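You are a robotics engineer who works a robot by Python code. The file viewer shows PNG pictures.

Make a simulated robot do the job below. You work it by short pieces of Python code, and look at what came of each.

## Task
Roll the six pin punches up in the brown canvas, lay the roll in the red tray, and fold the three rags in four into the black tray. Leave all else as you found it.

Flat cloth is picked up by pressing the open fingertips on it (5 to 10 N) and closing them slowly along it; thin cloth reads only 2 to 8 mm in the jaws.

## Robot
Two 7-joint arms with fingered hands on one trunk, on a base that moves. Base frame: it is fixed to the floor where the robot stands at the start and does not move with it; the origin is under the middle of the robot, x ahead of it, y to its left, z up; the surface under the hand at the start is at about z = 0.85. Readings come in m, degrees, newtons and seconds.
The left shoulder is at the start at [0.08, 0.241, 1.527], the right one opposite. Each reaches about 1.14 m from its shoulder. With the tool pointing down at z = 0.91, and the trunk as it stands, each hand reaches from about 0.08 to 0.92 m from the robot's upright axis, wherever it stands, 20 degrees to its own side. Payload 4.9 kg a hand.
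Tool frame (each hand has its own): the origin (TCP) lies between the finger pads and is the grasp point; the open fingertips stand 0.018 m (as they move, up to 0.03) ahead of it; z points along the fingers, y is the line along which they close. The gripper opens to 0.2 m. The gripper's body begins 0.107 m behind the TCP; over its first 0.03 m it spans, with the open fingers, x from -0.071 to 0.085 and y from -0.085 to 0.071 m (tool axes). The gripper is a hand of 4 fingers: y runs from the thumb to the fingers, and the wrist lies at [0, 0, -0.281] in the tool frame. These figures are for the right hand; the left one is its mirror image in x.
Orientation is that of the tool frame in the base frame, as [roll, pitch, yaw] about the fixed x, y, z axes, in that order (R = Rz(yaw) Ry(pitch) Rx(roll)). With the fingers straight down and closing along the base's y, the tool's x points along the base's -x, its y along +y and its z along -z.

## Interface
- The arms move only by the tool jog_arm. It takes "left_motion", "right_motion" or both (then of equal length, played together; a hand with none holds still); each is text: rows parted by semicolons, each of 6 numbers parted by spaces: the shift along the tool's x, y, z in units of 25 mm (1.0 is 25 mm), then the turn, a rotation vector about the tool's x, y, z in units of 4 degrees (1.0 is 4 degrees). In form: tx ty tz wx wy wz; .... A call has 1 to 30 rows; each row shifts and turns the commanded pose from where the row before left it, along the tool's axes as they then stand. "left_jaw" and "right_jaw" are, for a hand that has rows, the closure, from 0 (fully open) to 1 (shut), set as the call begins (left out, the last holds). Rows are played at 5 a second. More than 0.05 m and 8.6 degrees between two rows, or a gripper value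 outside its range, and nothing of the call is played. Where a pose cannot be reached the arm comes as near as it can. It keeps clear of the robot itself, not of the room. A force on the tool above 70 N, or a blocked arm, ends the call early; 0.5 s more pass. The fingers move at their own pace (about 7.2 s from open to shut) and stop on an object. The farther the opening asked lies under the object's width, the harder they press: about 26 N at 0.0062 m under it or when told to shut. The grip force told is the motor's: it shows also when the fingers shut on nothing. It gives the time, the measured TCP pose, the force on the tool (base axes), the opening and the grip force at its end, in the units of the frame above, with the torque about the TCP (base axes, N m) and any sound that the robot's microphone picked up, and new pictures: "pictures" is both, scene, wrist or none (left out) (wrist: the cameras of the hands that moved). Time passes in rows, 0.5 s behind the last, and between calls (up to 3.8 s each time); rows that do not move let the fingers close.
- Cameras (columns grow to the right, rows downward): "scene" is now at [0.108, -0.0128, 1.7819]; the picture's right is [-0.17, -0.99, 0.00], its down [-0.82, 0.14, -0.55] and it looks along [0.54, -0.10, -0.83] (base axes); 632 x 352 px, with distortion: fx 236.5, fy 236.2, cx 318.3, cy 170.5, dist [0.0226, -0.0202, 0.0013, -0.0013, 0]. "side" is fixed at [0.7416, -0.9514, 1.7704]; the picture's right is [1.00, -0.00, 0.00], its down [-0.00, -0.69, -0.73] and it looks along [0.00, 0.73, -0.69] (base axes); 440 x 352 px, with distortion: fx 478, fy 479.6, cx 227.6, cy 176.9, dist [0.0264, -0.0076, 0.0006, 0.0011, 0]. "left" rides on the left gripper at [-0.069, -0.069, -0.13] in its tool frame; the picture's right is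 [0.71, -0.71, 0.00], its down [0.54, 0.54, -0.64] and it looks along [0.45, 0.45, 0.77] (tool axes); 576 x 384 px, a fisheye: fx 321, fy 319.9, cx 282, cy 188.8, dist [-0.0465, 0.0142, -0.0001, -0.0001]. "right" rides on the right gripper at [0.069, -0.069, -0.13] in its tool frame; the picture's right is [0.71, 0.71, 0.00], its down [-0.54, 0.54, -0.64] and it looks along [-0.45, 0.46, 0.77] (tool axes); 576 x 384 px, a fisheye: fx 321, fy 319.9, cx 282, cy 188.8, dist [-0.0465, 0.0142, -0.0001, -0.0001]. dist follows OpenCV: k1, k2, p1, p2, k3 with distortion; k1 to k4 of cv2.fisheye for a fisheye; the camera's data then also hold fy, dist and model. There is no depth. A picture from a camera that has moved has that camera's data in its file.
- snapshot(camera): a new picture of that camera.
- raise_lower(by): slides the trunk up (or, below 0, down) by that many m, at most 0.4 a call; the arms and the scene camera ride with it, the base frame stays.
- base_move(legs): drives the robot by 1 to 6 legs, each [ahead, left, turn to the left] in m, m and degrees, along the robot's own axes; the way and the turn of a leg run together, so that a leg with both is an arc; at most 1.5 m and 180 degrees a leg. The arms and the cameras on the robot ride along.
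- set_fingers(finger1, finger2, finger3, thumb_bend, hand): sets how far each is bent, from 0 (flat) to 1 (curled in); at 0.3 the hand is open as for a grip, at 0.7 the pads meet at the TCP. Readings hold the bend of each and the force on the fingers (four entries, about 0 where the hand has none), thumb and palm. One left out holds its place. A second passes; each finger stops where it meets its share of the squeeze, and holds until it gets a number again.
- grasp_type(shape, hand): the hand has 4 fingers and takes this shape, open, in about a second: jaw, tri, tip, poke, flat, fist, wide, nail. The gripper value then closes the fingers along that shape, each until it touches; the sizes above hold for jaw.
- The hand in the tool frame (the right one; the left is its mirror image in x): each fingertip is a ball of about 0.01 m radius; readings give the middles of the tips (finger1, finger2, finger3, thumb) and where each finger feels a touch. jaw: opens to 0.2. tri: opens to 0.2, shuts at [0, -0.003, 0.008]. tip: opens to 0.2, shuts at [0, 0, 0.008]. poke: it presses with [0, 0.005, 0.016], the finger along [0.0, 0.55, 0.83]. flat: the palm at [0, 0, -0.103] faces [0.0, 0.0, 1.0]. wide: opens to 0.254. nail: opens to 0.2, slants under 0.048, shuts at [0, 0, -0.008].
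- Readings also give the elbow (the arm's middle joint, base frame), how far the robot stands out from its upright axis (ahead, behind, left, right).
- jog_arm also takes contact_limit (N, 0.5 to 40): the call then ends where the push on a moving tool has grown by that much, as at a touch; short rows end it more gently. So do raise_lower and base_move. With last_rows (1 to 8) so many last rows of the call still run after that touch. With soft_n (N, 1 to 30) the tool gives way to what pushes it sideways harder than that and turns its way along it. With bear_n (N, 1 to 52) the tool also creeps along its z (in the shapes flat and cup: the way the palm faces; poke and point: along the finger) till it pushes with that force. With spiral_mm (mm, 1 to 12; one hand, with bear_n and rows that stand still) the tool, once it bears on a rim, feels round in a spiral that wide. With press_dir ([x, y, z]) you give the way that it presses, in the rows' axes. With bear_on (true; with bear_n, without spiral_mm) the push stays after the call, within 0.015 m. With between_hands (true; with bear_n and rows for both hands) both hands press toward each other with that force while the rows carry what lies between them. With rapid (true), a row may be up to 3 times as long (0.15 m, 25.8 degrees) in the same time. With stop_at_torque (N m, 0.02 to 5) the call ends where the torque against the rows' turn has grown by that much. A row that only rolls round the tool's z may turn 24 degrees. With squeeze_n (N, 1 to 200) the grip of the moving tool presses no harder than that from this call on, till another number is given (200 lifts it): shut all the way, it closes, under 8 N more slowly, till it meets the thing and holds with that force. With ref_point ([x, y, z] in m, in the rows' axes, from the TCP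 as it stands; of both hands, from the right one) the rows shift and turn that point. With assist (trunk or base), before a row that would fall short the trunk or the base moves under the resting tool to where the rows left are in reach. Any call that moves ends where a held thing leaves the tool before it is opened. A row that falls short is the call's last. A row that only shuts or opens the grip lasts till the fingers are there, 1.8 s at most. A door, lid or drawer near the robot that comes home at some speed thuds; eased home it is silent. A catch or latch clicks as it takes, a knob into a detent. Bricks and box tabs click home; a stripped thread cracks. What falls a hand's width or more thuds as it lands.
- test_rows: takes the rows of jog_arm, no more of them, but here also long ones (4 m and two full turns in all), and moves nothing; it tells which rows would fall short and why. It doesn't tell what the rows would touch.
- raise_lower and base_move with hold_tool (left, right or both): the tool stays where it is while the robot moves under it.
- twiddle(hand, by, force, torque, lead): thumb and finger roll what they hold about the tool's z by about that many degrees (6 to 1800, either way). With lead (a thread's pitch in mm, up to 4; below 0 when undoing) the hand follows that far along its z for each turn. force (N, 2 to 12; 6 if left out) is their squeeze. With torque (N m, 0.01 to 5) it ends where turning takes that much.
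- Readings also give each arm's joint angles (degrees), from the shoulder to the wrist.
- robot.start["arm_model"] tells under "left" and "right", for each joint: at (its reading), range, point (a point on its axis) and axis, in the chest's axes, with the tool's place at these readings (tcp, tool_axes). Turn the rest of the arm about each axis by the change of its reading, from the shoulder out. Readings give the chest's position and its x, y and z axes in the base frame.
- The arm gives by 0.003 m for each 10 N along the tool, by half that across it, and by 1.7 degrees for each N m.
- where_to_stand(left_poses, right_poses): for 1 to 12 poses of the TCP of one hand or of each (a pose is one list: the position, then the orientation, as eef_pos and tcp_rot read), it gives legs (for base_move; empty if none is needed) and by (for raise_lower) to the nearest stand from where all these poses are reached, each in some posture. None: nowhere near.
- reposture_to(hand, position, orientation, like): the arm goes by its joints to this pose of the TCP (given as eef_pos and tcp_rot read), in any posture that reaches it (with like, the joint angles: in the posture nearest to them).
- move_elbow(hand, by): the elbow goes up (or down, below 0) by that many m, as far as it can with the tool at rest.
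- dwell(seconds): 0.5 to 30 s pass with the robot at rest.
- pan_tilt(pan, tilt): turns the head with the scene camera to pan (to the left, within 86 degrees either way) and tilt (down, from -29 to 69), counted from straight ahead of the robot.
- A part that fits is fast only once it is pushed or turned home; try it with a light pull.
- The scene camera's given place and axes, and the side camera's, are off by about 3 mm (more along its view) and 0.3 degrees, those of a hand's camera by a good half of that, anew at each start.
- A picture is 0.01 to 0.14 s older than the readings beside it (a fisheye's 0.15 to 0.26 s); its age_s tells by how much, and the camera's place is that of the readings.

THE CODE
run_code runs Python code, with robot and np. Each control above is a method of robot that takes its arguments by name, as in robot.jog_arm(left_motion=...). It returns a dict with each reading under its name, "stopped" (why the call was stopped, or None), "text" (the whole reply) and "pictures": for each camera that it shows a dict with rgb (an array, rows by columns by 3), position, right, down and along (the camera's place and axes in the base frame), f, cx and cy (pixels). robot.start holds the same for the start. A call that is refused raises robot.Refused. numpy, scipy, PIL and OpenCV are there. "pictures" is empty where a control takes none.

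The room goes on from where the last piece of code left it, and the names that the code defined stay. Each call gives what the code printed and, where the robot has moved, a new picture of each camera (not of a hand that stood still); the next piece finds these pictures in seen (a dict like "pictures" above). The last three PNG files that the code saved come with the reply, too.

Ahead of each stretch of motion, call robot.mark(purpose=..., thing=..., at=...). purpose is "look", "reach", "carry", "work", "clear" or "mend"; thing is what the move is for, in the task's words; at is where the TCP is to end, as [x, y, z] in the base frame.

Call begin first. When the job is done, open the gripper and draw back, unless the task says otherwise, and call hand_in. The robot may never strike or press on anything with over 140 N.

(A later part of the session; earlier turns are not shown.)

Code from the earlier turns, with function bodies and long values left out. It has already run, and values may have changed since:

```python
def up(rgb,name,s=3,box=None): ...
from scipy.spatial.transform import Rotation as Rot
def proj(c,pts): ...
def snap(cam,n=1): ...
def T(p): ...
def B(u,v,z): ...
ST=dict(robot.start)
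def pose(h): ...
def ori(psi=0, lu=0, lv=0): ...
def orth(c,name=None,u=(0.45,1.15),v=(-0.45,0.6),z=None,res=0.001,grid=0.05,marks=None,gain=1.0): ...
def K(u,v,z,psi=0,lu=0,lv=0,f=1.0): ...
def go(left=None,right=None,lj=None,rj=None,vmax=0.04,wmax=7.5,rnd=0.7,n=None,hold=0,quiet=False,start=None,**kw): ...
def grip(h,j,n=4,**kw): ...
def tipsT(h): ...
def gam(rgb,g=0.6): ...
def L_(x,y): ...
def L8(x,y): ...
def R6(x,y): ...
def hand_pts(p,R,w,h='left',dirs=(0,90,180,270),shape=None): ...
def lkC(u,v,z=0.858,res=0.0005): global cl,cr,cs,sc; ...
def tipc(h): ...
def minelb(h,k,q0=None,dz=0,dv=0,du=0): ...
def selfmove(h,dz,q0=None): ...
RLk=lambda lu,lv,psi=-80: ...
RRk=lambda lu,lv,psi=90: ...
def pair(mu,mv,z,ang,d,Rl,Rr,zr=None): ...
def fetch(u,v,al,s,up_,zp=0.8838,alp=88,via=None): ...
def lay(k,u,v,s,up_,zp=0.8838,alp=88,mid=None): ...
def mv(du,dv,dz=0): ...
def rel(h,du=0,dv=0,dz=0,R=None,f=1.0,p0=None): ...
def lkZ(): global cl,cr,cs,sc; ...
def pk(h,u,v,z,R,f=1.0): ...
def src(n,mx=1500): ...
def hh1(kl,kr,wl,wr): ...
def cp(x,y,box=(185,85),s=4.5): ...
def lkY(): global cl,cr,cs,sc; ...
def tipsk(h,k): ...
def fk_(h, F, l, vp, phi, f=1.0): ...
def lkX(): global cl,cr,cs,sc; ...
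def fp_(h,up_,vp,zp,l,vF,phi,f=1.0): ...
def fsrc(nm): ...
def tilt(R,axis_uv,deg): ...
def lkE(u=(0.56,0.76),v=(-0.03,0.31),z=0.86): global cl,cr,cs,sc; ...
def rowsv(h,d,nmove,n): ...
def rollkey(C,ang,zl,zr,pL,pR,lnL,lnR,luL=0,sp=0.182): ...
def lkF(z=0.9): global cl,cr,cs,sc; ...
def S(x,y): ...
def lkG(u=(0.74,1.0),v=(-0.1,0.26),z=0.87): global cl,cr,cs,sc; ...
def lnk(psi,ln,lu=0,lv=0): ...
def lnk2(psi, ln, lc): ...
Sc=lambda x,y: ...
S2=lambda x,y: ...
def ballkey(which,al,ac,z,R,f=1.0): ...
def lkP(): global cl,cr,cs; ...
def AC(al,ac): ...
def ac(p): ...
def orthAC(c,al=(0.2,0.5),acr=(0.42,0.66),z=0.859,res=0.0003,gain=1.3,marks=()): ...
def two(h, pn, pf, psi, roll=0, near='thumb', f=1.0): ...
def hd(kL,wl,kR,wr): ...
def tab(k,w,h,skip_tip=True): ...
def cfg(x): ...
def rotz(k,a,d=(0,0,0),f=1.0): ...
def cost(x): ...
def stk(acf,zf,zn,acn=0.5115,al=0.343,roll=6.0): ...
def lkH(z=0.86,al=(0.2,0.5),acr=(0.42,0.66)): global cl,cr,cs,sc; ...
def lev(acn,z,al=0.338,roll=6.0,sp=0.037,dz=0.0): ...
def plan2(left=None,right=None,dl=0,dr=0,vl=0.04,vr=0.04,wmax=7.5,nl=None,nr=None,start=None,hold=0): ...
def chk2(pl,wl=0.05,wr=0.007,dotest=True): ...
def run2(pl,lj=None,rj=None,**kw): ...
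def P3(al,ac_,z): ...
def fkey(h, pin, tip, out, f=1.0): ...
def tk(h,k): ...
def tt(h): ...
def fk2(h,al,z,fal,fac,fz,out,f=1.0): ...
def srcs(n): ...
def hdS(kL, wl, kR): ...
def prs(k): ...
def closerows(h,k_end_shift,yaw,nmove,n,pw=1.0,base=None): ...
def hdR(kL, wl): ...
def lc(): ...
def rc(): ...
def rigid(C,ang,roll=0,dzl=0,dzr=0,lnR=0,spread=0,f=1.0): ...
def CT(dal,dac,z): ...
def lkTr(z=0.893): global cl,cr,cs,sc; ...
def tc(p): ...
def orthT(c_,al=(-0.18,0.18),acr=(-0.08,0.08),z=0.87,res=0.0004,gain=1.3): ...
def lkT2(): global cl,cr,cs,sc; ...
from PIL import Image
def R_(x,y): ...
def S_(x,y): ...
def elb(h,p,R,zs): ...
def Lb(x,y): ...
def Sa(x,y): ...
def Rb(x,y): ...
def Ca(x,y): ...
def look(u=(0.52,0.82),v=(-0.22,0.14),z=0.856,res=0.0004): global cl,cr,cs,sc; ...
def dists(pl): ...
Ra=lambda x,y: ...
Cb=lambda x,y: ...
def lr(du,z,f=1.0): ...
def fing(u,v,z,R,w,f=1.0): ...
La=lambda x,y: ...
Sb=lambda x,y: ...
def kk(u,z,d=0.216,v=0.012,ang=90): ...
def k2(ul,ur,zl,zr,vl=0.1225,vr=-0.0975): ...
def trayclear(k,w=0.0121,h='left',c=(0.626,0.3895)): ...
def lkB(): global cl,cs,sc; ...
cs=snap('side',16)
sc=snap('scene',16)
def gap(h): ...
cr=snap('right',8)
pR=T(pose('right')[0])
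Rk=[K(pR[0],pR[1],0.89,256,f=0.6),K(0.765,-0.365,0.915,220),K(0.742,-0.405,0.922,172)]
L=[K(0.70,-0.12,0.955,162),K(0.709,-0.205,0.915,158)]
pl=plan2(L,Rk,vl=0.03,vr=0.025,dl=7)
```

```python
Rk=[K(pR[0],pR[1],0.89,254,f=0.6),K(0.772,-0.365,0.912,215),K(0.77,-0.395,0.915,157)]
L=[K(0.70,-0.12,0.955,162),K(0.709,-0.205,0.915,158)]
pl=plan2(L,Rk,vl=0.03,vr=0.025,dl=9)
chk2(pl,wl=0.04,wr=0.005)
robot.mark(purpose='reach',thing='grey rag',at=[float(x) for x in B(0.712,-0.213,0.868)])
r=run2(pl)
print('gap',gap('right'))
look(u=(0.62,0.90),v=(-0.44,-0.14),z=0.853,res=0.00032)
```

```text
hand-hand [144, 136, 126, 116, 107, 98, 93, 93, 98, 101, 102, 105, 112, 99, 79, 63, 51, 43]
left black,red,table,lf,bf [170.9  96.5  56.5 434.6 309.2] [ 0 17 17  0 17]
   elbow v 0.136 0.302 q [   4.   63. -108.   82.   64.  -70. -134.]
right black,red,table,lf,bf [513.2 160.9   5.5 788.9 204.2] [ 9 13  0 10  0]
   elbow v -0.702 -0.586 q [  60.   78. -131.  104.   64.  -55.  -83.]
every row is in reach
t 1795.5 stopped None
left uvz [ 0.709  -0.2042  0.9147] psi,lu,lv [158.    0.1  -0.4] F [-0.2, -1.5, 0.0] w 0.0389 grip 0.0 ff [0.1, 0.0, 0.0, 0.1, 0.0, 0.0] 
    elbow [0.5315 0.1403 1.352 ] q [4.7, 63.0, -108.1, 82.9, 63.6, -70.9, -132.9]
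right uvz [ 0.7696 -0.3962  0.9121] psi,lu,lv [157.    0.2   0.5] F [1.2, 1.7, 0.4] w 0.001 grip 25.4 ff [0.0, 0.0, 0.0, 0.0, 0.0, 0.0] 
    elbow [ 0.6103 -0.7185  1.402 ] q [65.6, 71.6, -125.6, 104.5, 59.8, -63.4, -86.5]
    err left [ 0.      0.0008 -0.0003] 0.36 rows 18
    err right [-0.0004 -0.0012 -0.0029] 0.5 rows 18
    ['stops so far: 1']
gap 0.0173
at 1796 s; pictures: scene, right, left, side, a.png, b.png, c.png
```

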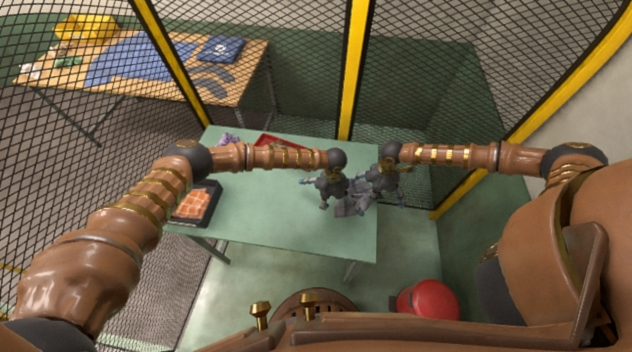

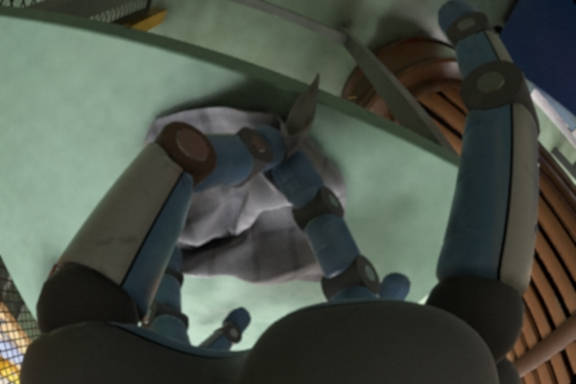

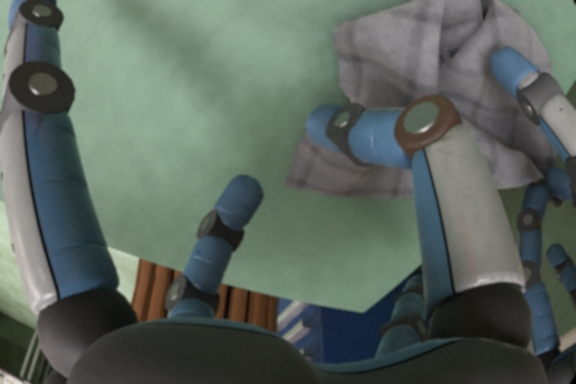

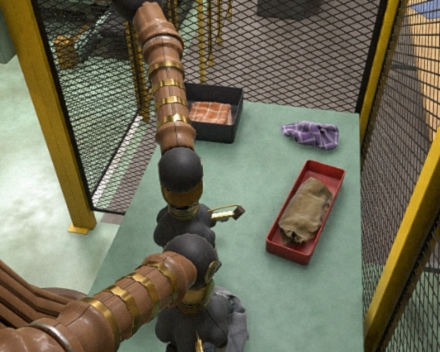

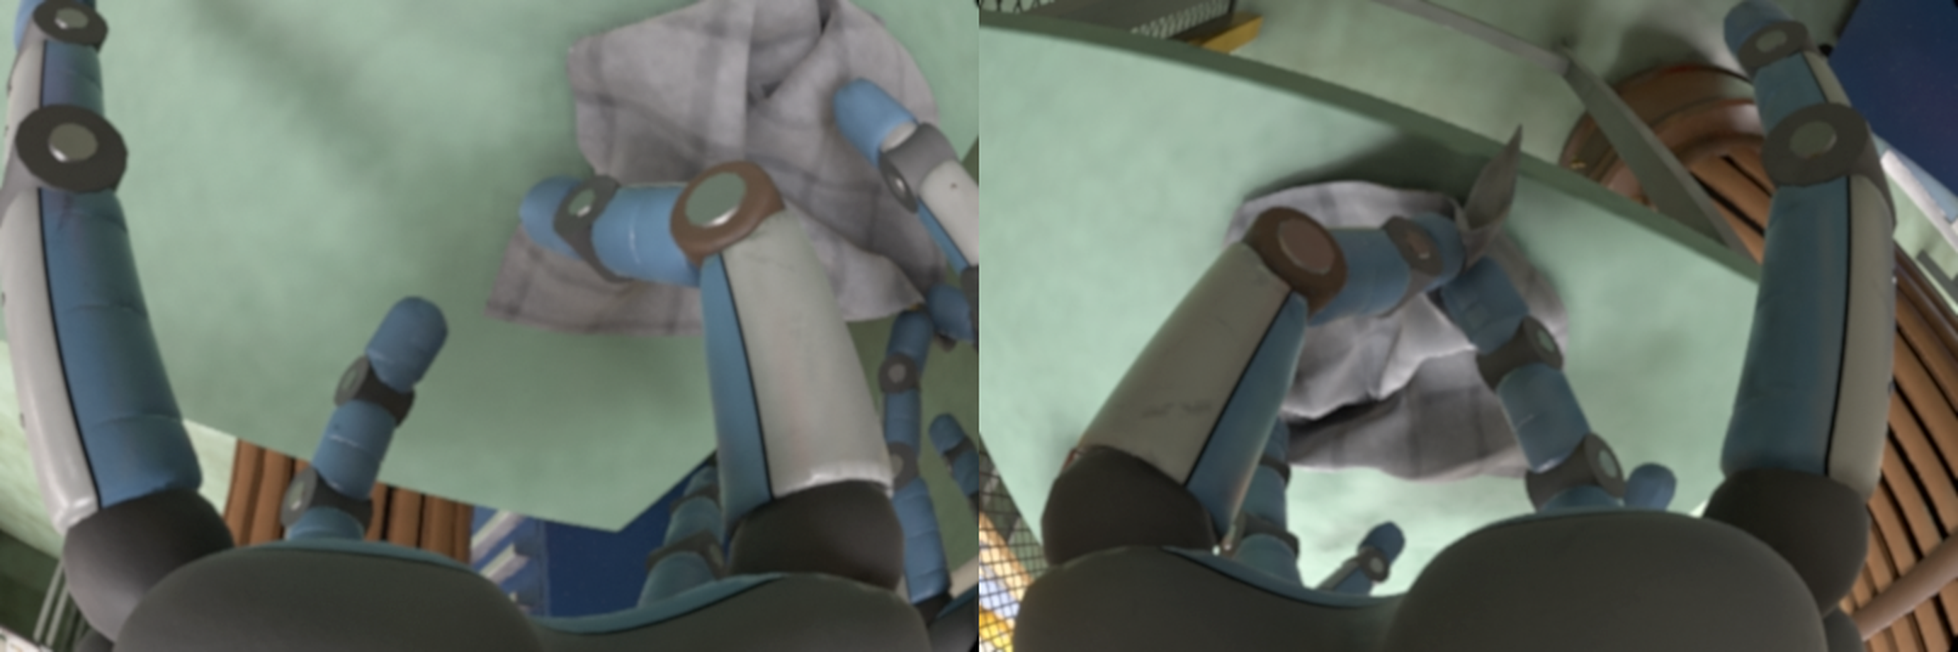

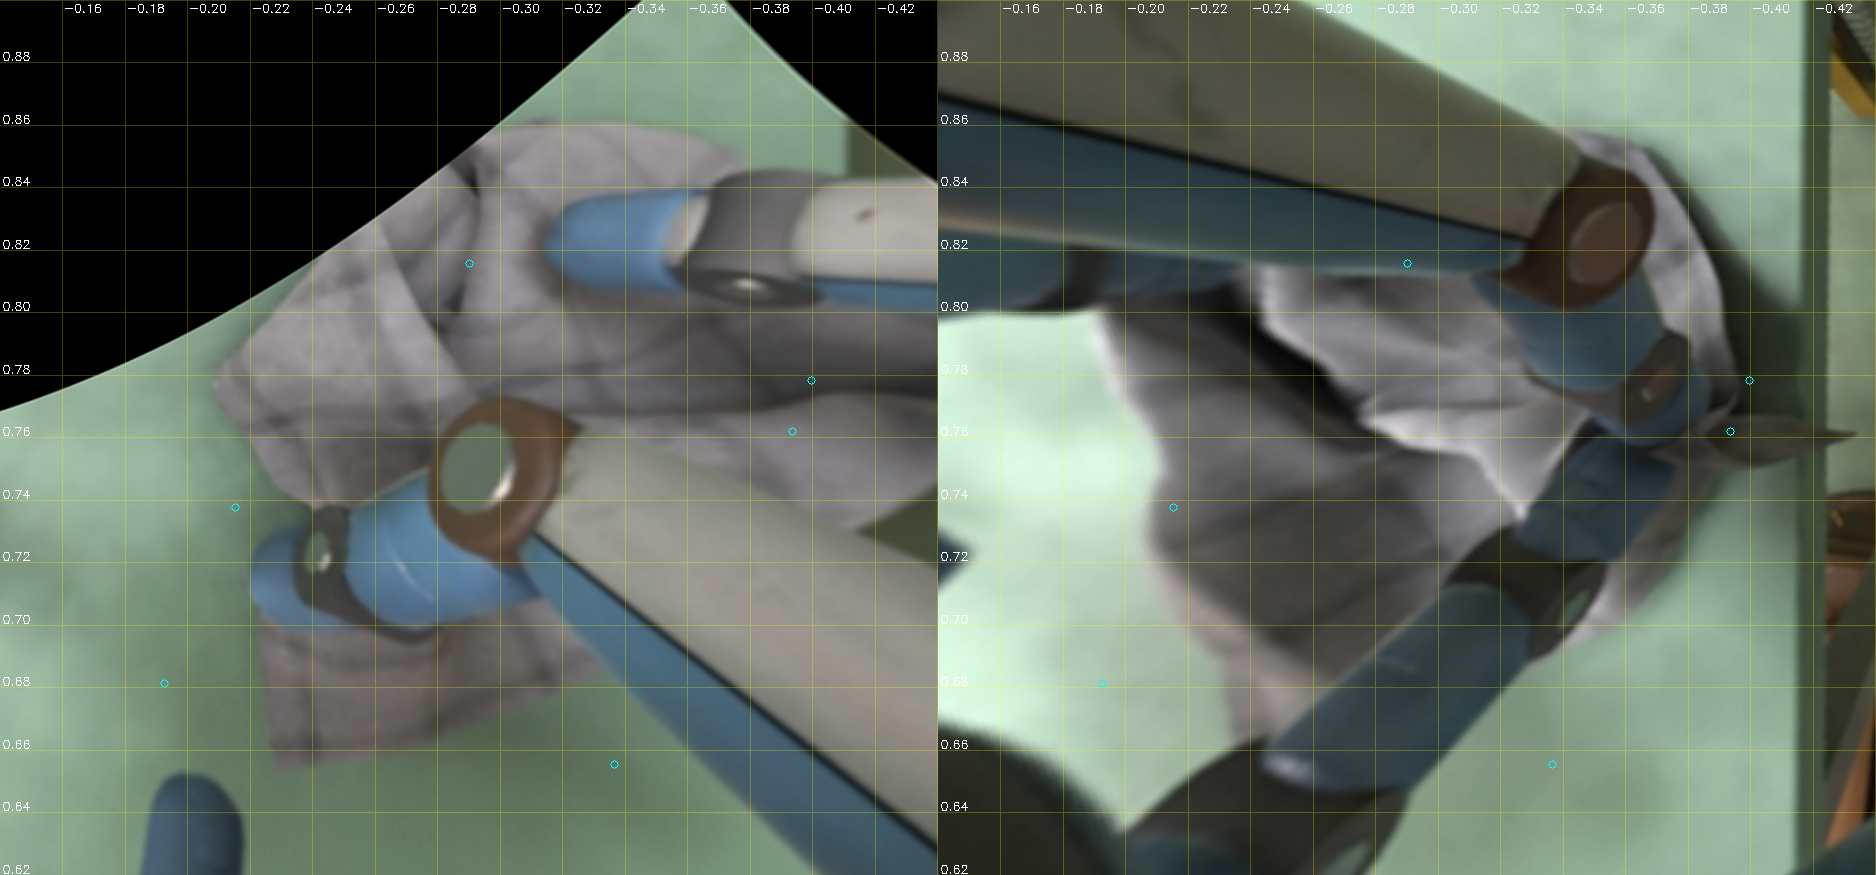

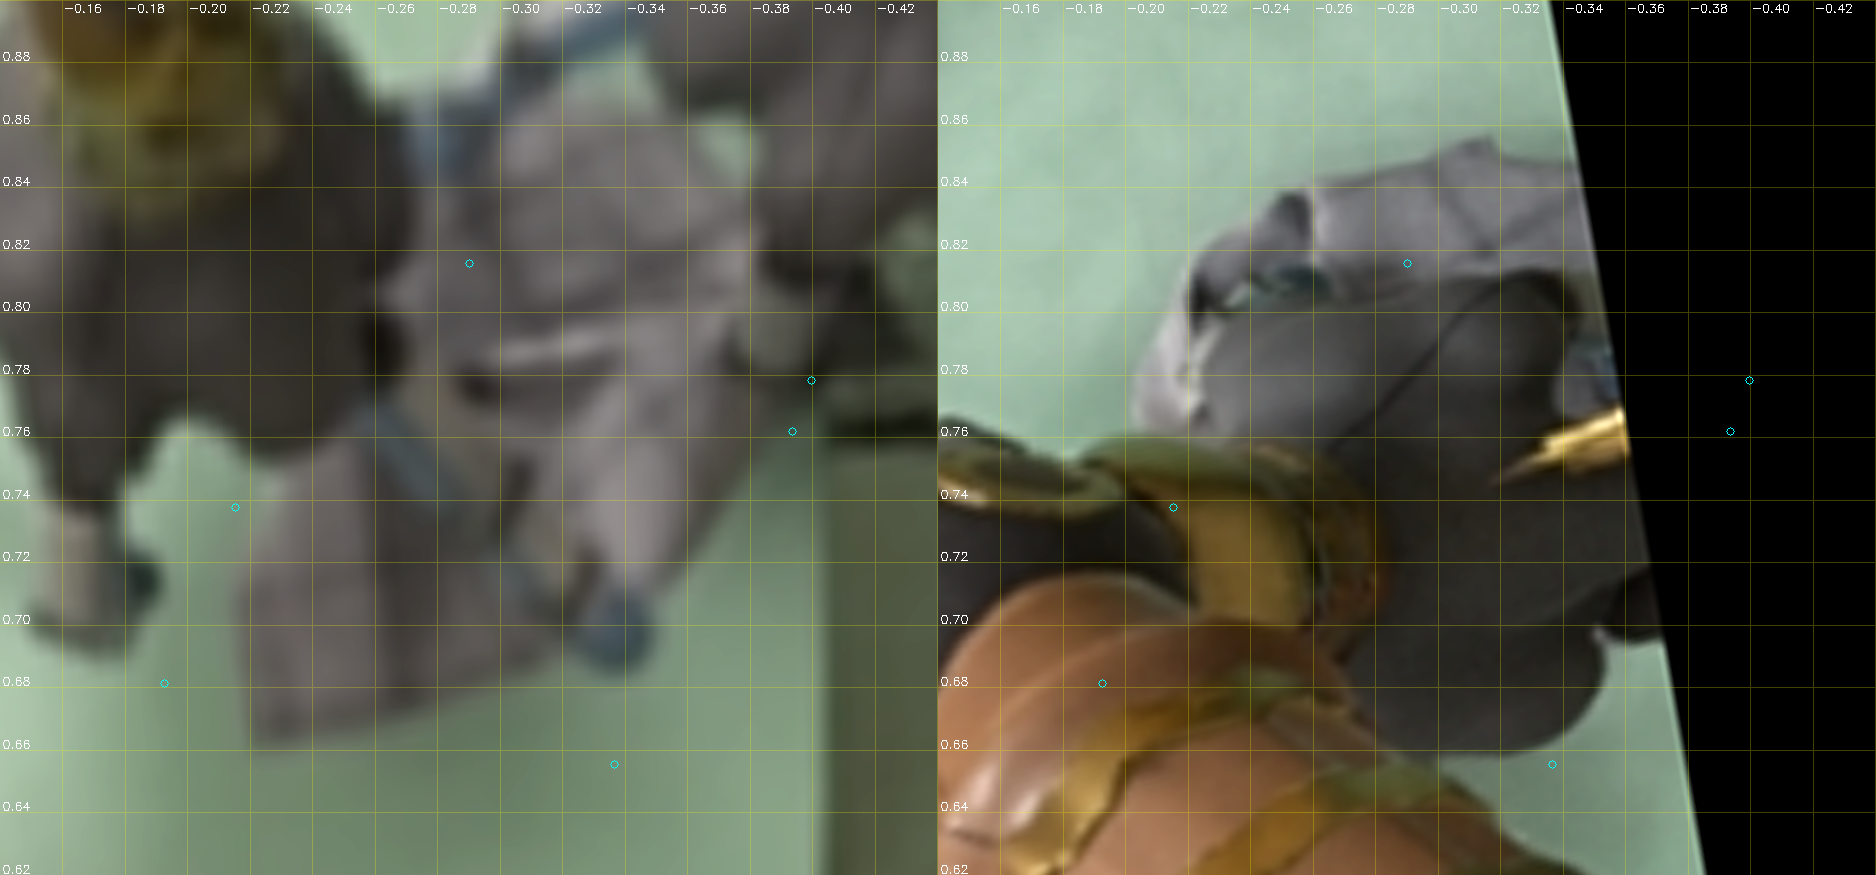

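```python
cl=snap('left',12);up(gam(cl['rgb'][0:220,260:576],0.7),'a.png',5)
for ps in (160,165,170,175,180):
    k=fing(0.6645,-0.238,0.8597,ori(ps),0.039)
    print(ps,T(k[0]),[int(1000*hd(k,w,pose('right'),0.005)) for w in (0.04,0.005)],int(1000*hd(fing(0.6645,-0.238,0.89,ori(ps),0.039),0.04,pose('right'),0.005)))
```

```text
160 [ 0.6922 -0.2481  0.8677] [37, 43] 36
165 [ 0.693  -0.2456  0.8677] [37, 37] 30
170 [ 0.6936 -0.2431  0.8677] [31, 31] 21
175 [ 0.6939 -0.2406  0.8677] [26, 26] 13
180 [ 0.694  -0.238   0.8677] [24, 24] 6
at 1796 s; pictures: a.png
```

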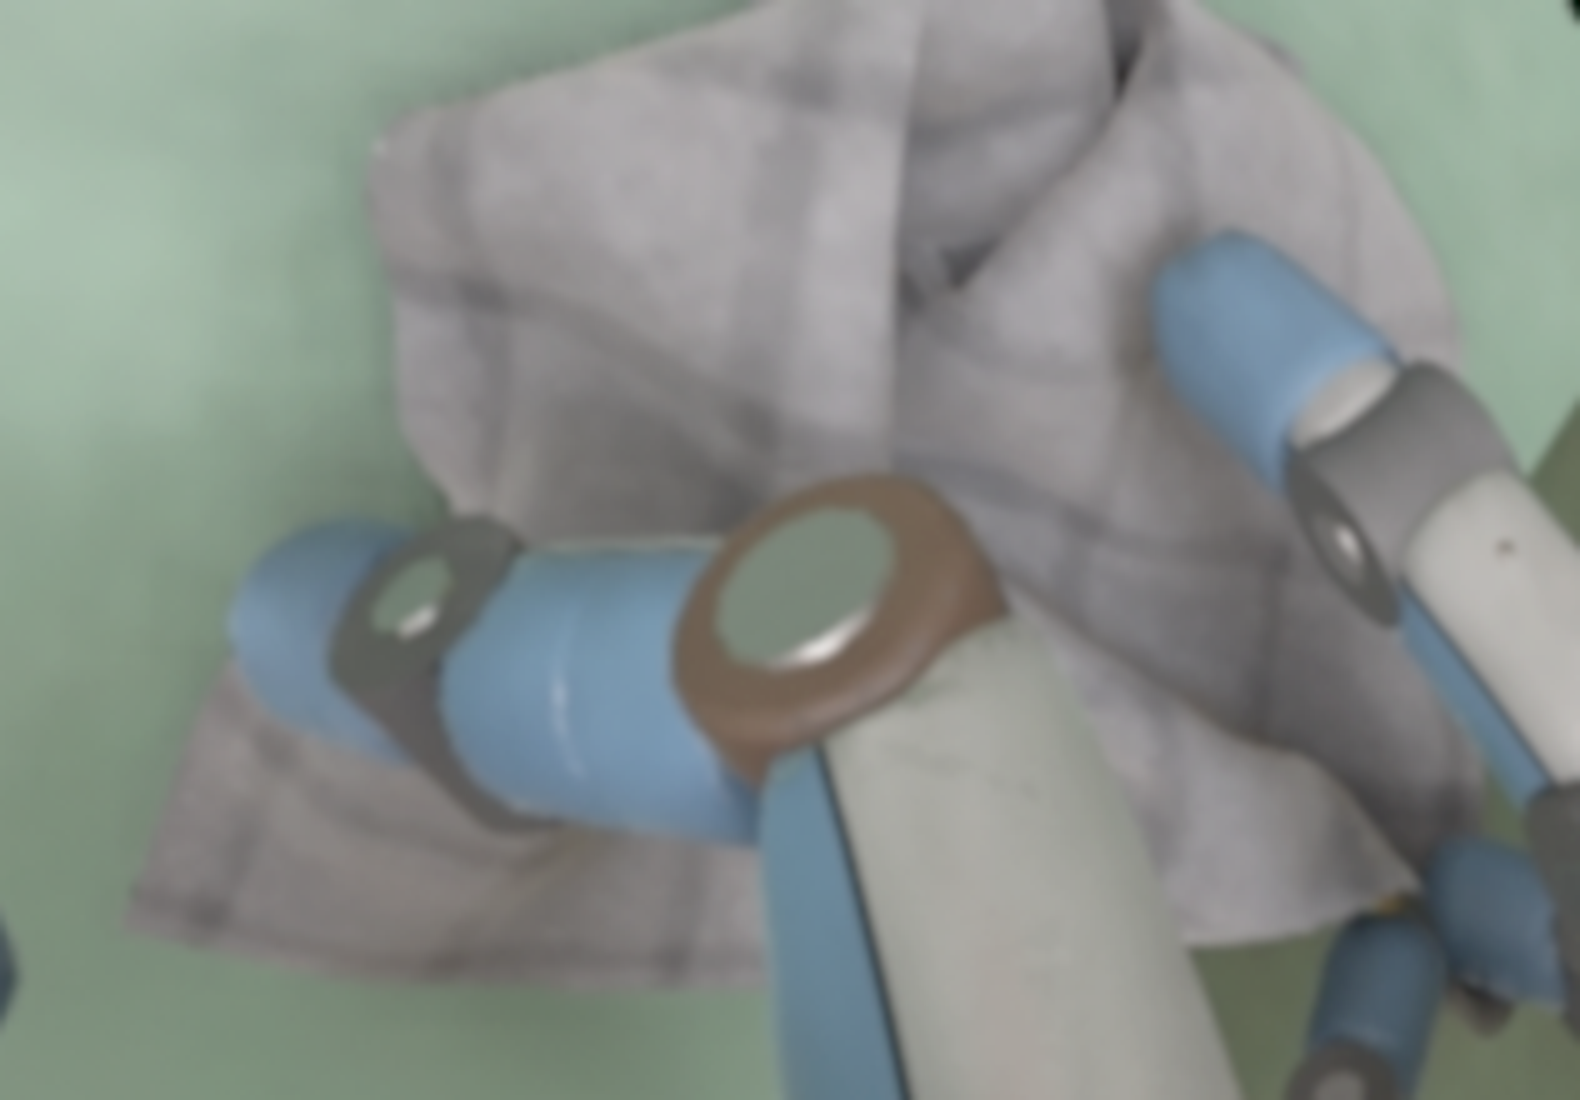

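```python
Rg=ori(171)
k2_=fing(0.667,-0.240,0.8597,Rg,0.039,0.4)
robot.mark(purpose='reach',thing='grey rag',at=[float(x) for x in k2_[0]])
r=go(left=[fing(0.667,-0.238,0.892,ori(169),0.039),fing(0.667,-0.240,0.88,Rg,0.039,0.6),k2_],vmax=0.02,hold=1)
print(tipsT('left'))
cl=snap('left',8);up(gam(cl['rgb'],0.7),'a.png',2.4)
Image.fromarray(orth(cl,None,u=(0.62,0.80),v=(-0.34,-0.16),z=0.853,res=0.00025,gain=1.5,grid=0.02,marks=tipsT('left'))).save('b.png')
```

```text
t 1797.8 stopped None
left uvz [ 0.696  -0.2449  0.8693] psi,lu,lv [170.8  -0.4   0.1] F [-0.9, -1.4, 2.8] w 0.0406 grip 0.0 ff [0.0, 0.0, 0.0, 0.0, 0.1, 0.0] 
    elbow [0.5219 0.0979 1.319 ] q [-0.6, 58.1, -106.6, 76.6, 60.0, -68.7, -119.5]
    err left [-0.0001 -0.0003  0.0016] 0.45 rows 9
    ["left joints allow a turn about the tool's z of: [60.0, -330.0]", 'stops so far: 1']
[array([ 0.7194, -0.1004,  0.8821]), array([ 0.6667, -0.2398,  0.861 ]), array([ 0.6729, -0.3856,  0.8798]), array([ 0.7245, -0.2495,  0.8613])]
at 1798 s; pictures: scene, left, side, a.png, b.png
```

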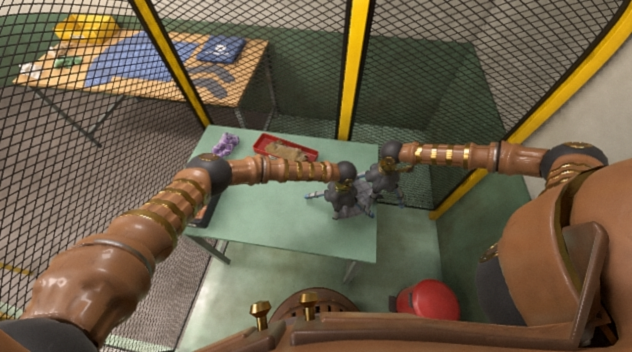

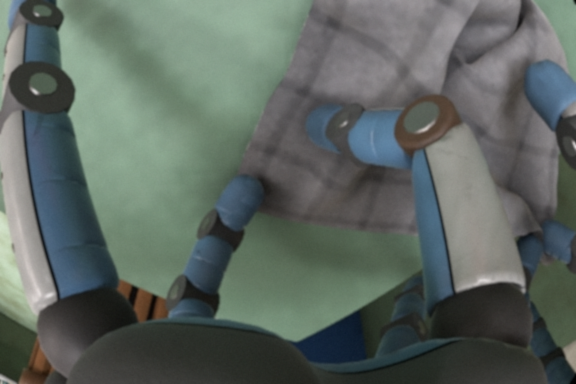

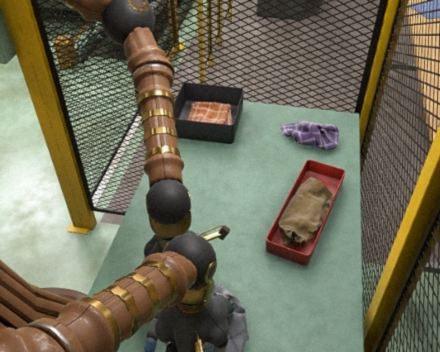

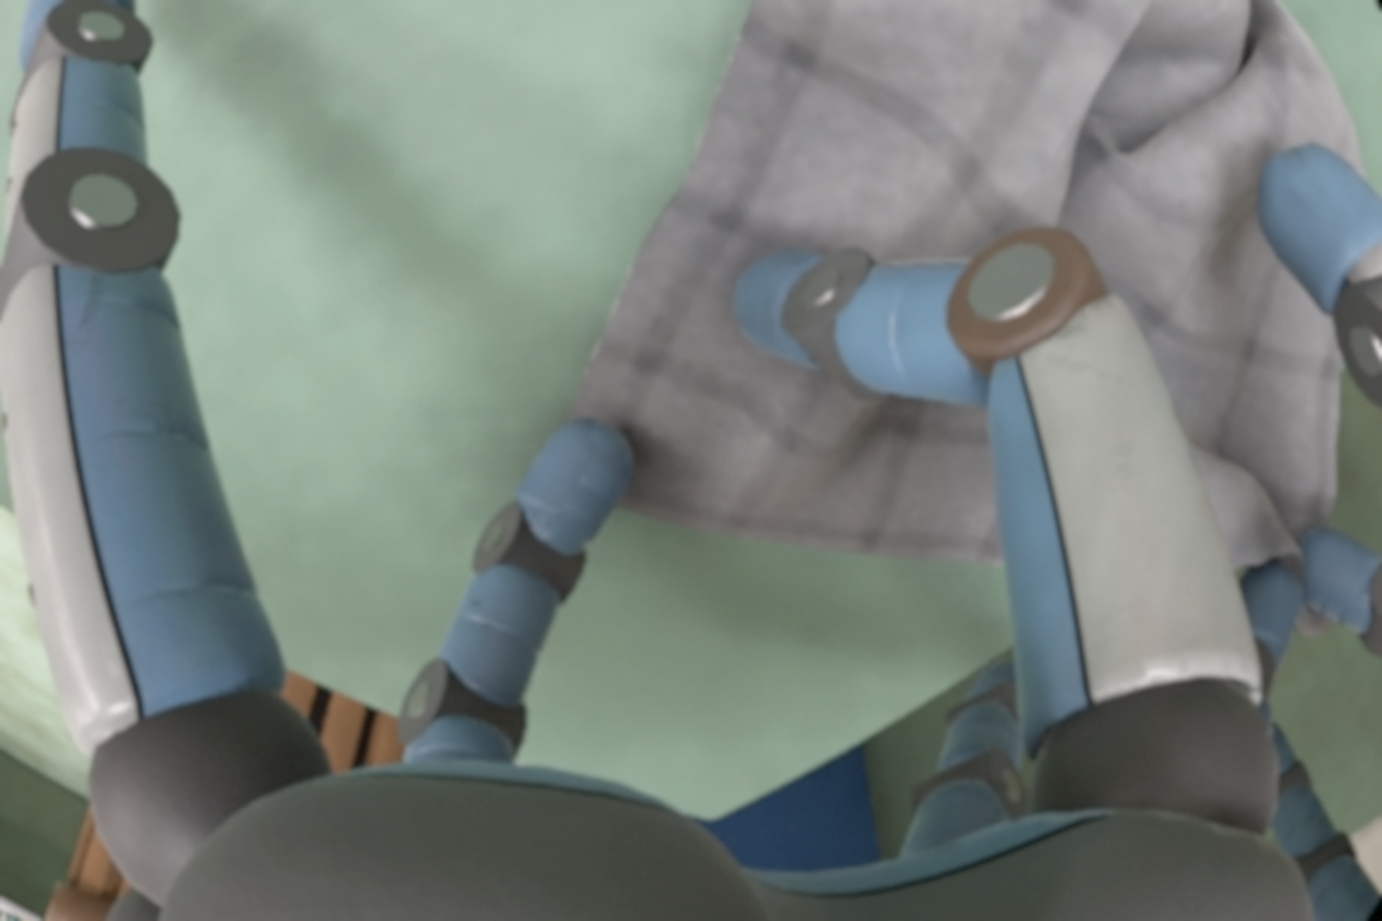

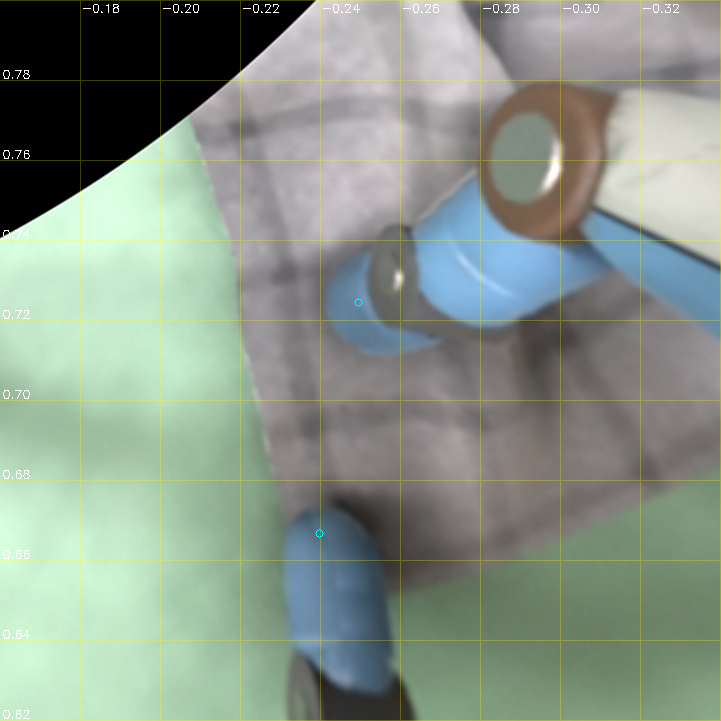

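```python
robot.mark(purpose='work',thing='grey rag',at=[float(x) for x in pose('left')[0]])
r=grip('left',1.0,10,bear_n=8)
print('gap',gap('left'),gap('right'))
cl=snap('left',8);cr=snap('right',8);up(np.hstack([gam(cl['rgb'],0.7),gam(cr['rgb'],0.7)]),'a.png',1.7)
```

```text
t 1801.7 stopped None
left uvz [ 0.6961 -0.2453  0.8702] psi,lu,lv [170.9  -0.3   0. ] F [0.0, -1.5, 8.9] w 0.0 grip 26.1 ff [0.0, 7.4, 0.1, 0.0, 0.0, 0.0] 
    elbow [0.5221 0.0969 1.319 ] q [-0.7, 58.0, -106.3, 76.4, 60.2, -68.8, -119.7]
   tips [[-0.1159, -0.0004, 0.006], [0.001, 0.011, 0.0088], [0.1153, -0.0003, 0.0059], [0.0, -0.0096, 0.0089]]
gap 0.0206 0.0173
at 1802 s; pictures: scene, left, side, a.png
```

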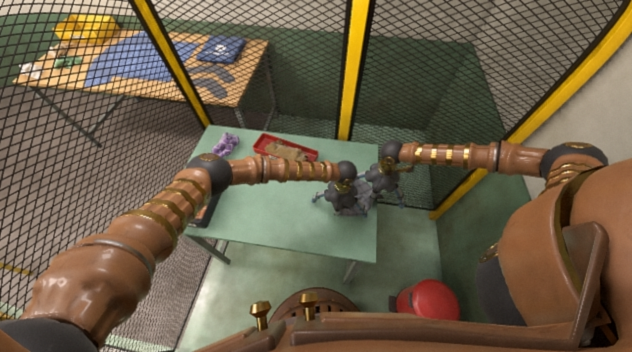

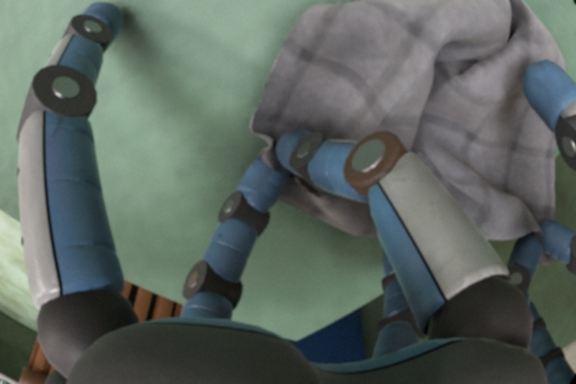

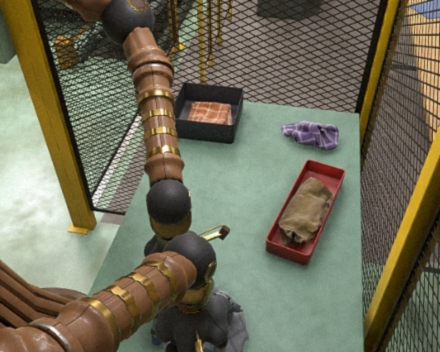

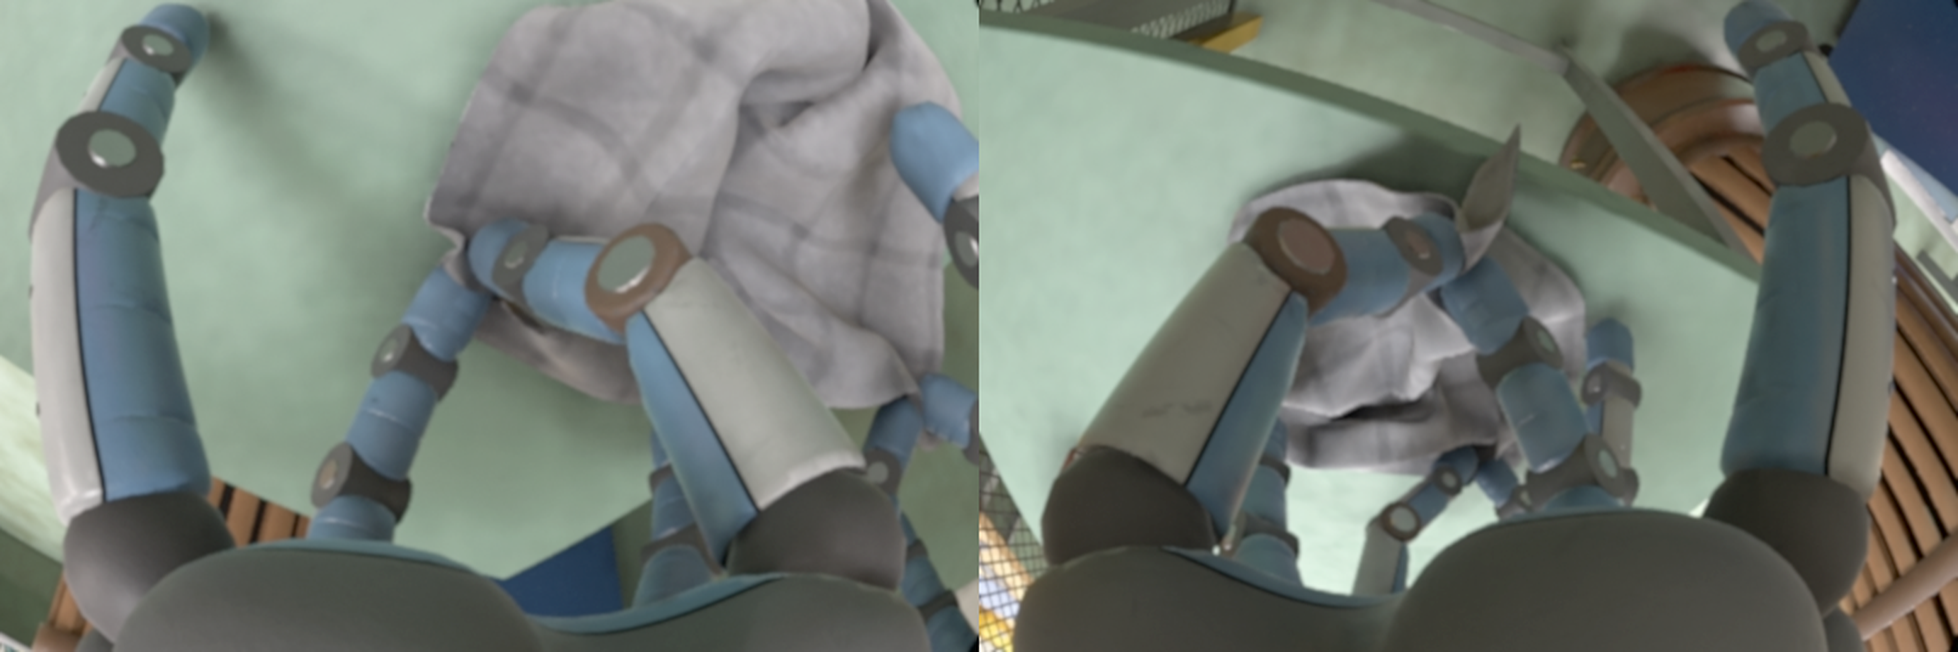

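```python
Rq=ori(164)
def seq(*ks): return [k[0] for k in ks],[k[1] for k in ks]
pL=T(pose('left')[0]);pR=T(pose('right')[0])
k0=(K(pL[0],pL[1]+0.002,0.90,169,f=0.7),K(pR[0],pR[1]+0.002,0.925,158,f=0.7))
L,Rk=seq(k0,pair(0.715,-0.29,0.965,108,0.19,ori(167),ori(161)),pair(0.65,-0.19,1.07,95,0.203,Rq,Rq),pair(0.53,-0.06,1.08,90,0.205,Rq,Rq),pair(0.46,0.0,1.02,90,0.205,Rq,Rq))
def planpair(L,Rk,v=0.035,hold=0):
    # both hands pass their keys at the same time
    st={h:pose(h) for h in('left','right')}
    PL=[st['left'][:2]]+[k[:2] for k in L];PR=[st['right'][:2]]+[k[:2] for k in Rk]
    s=[0]
    for i in range(1,len(PL)):
        f=min(L[i-1][2],Rk[i-1][2])
        d=max(max(np.linalg.norm(P[i][0]-P[i-1][0])/v,np.degrees((P[i][1].inv()*P[i-1][1]).magnitude())/7.0) for P in(PL,PR))/f
        s.append(s[-1]+d)
    s=np.array(s);N=int(np.ceil(s[-1]+1.7));s=s*(N-1.68)/s[-1]
    out={}
    from scipy.spatial.transform import Slerp
    for h,P in(('left',PL),('right',PR)):
        sl=Slerp(s,Rot.concatenate([p[1] for p in P]));X=np.array([p[0] for p in P])
        o=[]
        for j in range(1,N+1):
            tt=np.clip(j-0.84+np.linspace(-0.84,0.84,9),0,s[-1])
            x=np.array([np.interp(tt,s,X[:,c]).mean() for c in range(3)]);o.append((x,sl(tt).mean()))
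        o[-1]=P[-1];out[h]=[st[h],o+[o[-1]]*hold]
    return out
pl=planpair(L,Rk,0.035)
dists(pl);chk2(pl,wl=0.005,wr=0.005)
```

```text
d [172, 171, 176, 184, 190, 193, 195, 198, 201, 203, 203, 204, 204, 205, 205, 205, 205, 205, 205]
hand-hand [25, 24, 23, 23, 25, 24, 25, 27, 29, 31, 31, 31, 31, 32, 31, 31, 31, 31, 31]
left black,red,table,lf,bf [117.  132.3   8.8 311.7 332.2] [18  1  0 18  1]
   elbow v 0.096 0.44 q [  61.   79. -129.  135.   54.  -72. -130.]
right black,red,table,lf,bf [268.5 165.9  45.8 516.7 290.1] [18  0  0 18  0]
   elbow v -0.73 -0.451 q [  26.   60. -116.  128.   52.  -91.  -37.]
every row is in reach
at 1802 s; pictures: scene, side
```

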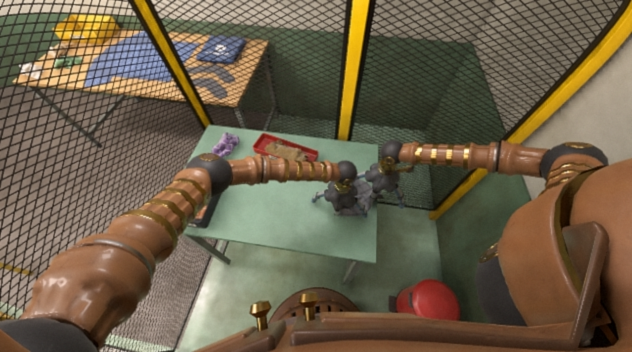

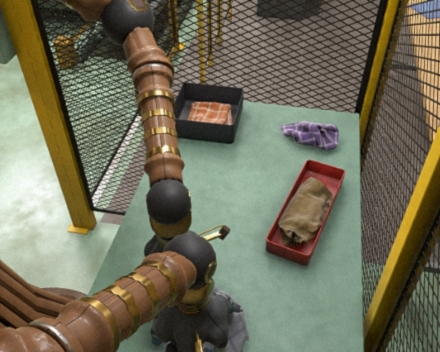

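```python
L,Rk=seq(k0,pair(0.715,-0.29,0.965,108,0.19,ori(167),ori(161)),pair(0.66,-0.21,1.06,96,0.2,Rq,Rq),pair(0.60,-0.15,1.09,90,0.205,Rq,Rq))
pl=planpair(L,Rk,0.03)
robot.mark(purpose='work',thing='grey rag',at=[float(x) for x in L[-1][0]])
r=run2(pl)
print('gap',gap('left'),gap('right'))
def lkH():
    global cs,sc,cl,cr
    cs=snap('side',6);sc=snap('scene',10);cl=snap('left',5);cr=snap('right',5)
    up(np.hstack([gam(cl['rgb'],0.75),gam(cr['rgb'],0.75)]),'a.png',1.7)
    m=(pose('left')[0]+pose('right')[0])/2-[0,0,0.1]
    x,y=proj(sc,m)[0].astype(int);a=sc['rgb'][max(y-60,0):y+60,max(x-70,0):x+70]
    x,y=proj(cs,m)[0].astype(int);x=int(np.clip(x,80,360));y=int(np.clip(y,90,262));b=cs['rgb'][y-90:y+90,x-80:x+80]
    a=np.array(Image.fromarray(gam(a,0.75)).resize((1050,900),Image.BICUBIC));b=np.array(Image.fromarray(gam(b,0.75)).resize((800,900),Image.BICUBIC))
    Image.fromarray(np.hstack([a,b])).save('b.png')
lkH()
```

```text
t 1805.0 stopped None
left uvz [ 0.5995 -0.0456  1.0951] psi,lu,lv [164.   -0.1   0.3] F [-0.4, -1.4, -0.4] w 0.0 grip 25.8 ff [0.0, 0.1, 0.0, 0.1, 0.1, 0.0] 
    elbow [0.4497 0.3389 1.442 ] q [33.9, 75.7, -108.3, 123.2, 67.6, -82.9, -121.1]
right uvz [ 0.6008 -0.2517  1.0984] psi,lu,lv [163.8  -0.2  -0.4] F [0.3, 0.9, 0.1] w 0.001 grip 26.2 ff [0.0, 0.0, 0.0, 0.0, 0.1, 0.1] 
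    elbow [ 0.6753 -0.6568  1.444 ] q [54.0, 76.6, -115.3, 137.8, 61.7, -83.6, -57.3]
    err left [-0.0005  0.0019 -0.0029] 0.36 rows 14
    err right [0.0008 0.0008 0.0004] 0.46 rows 14
    ['stops so far: 1']
gap 0.0206 0.0173
at 1806 s; pictures: scene, right, left, side, a.png, b.png
```

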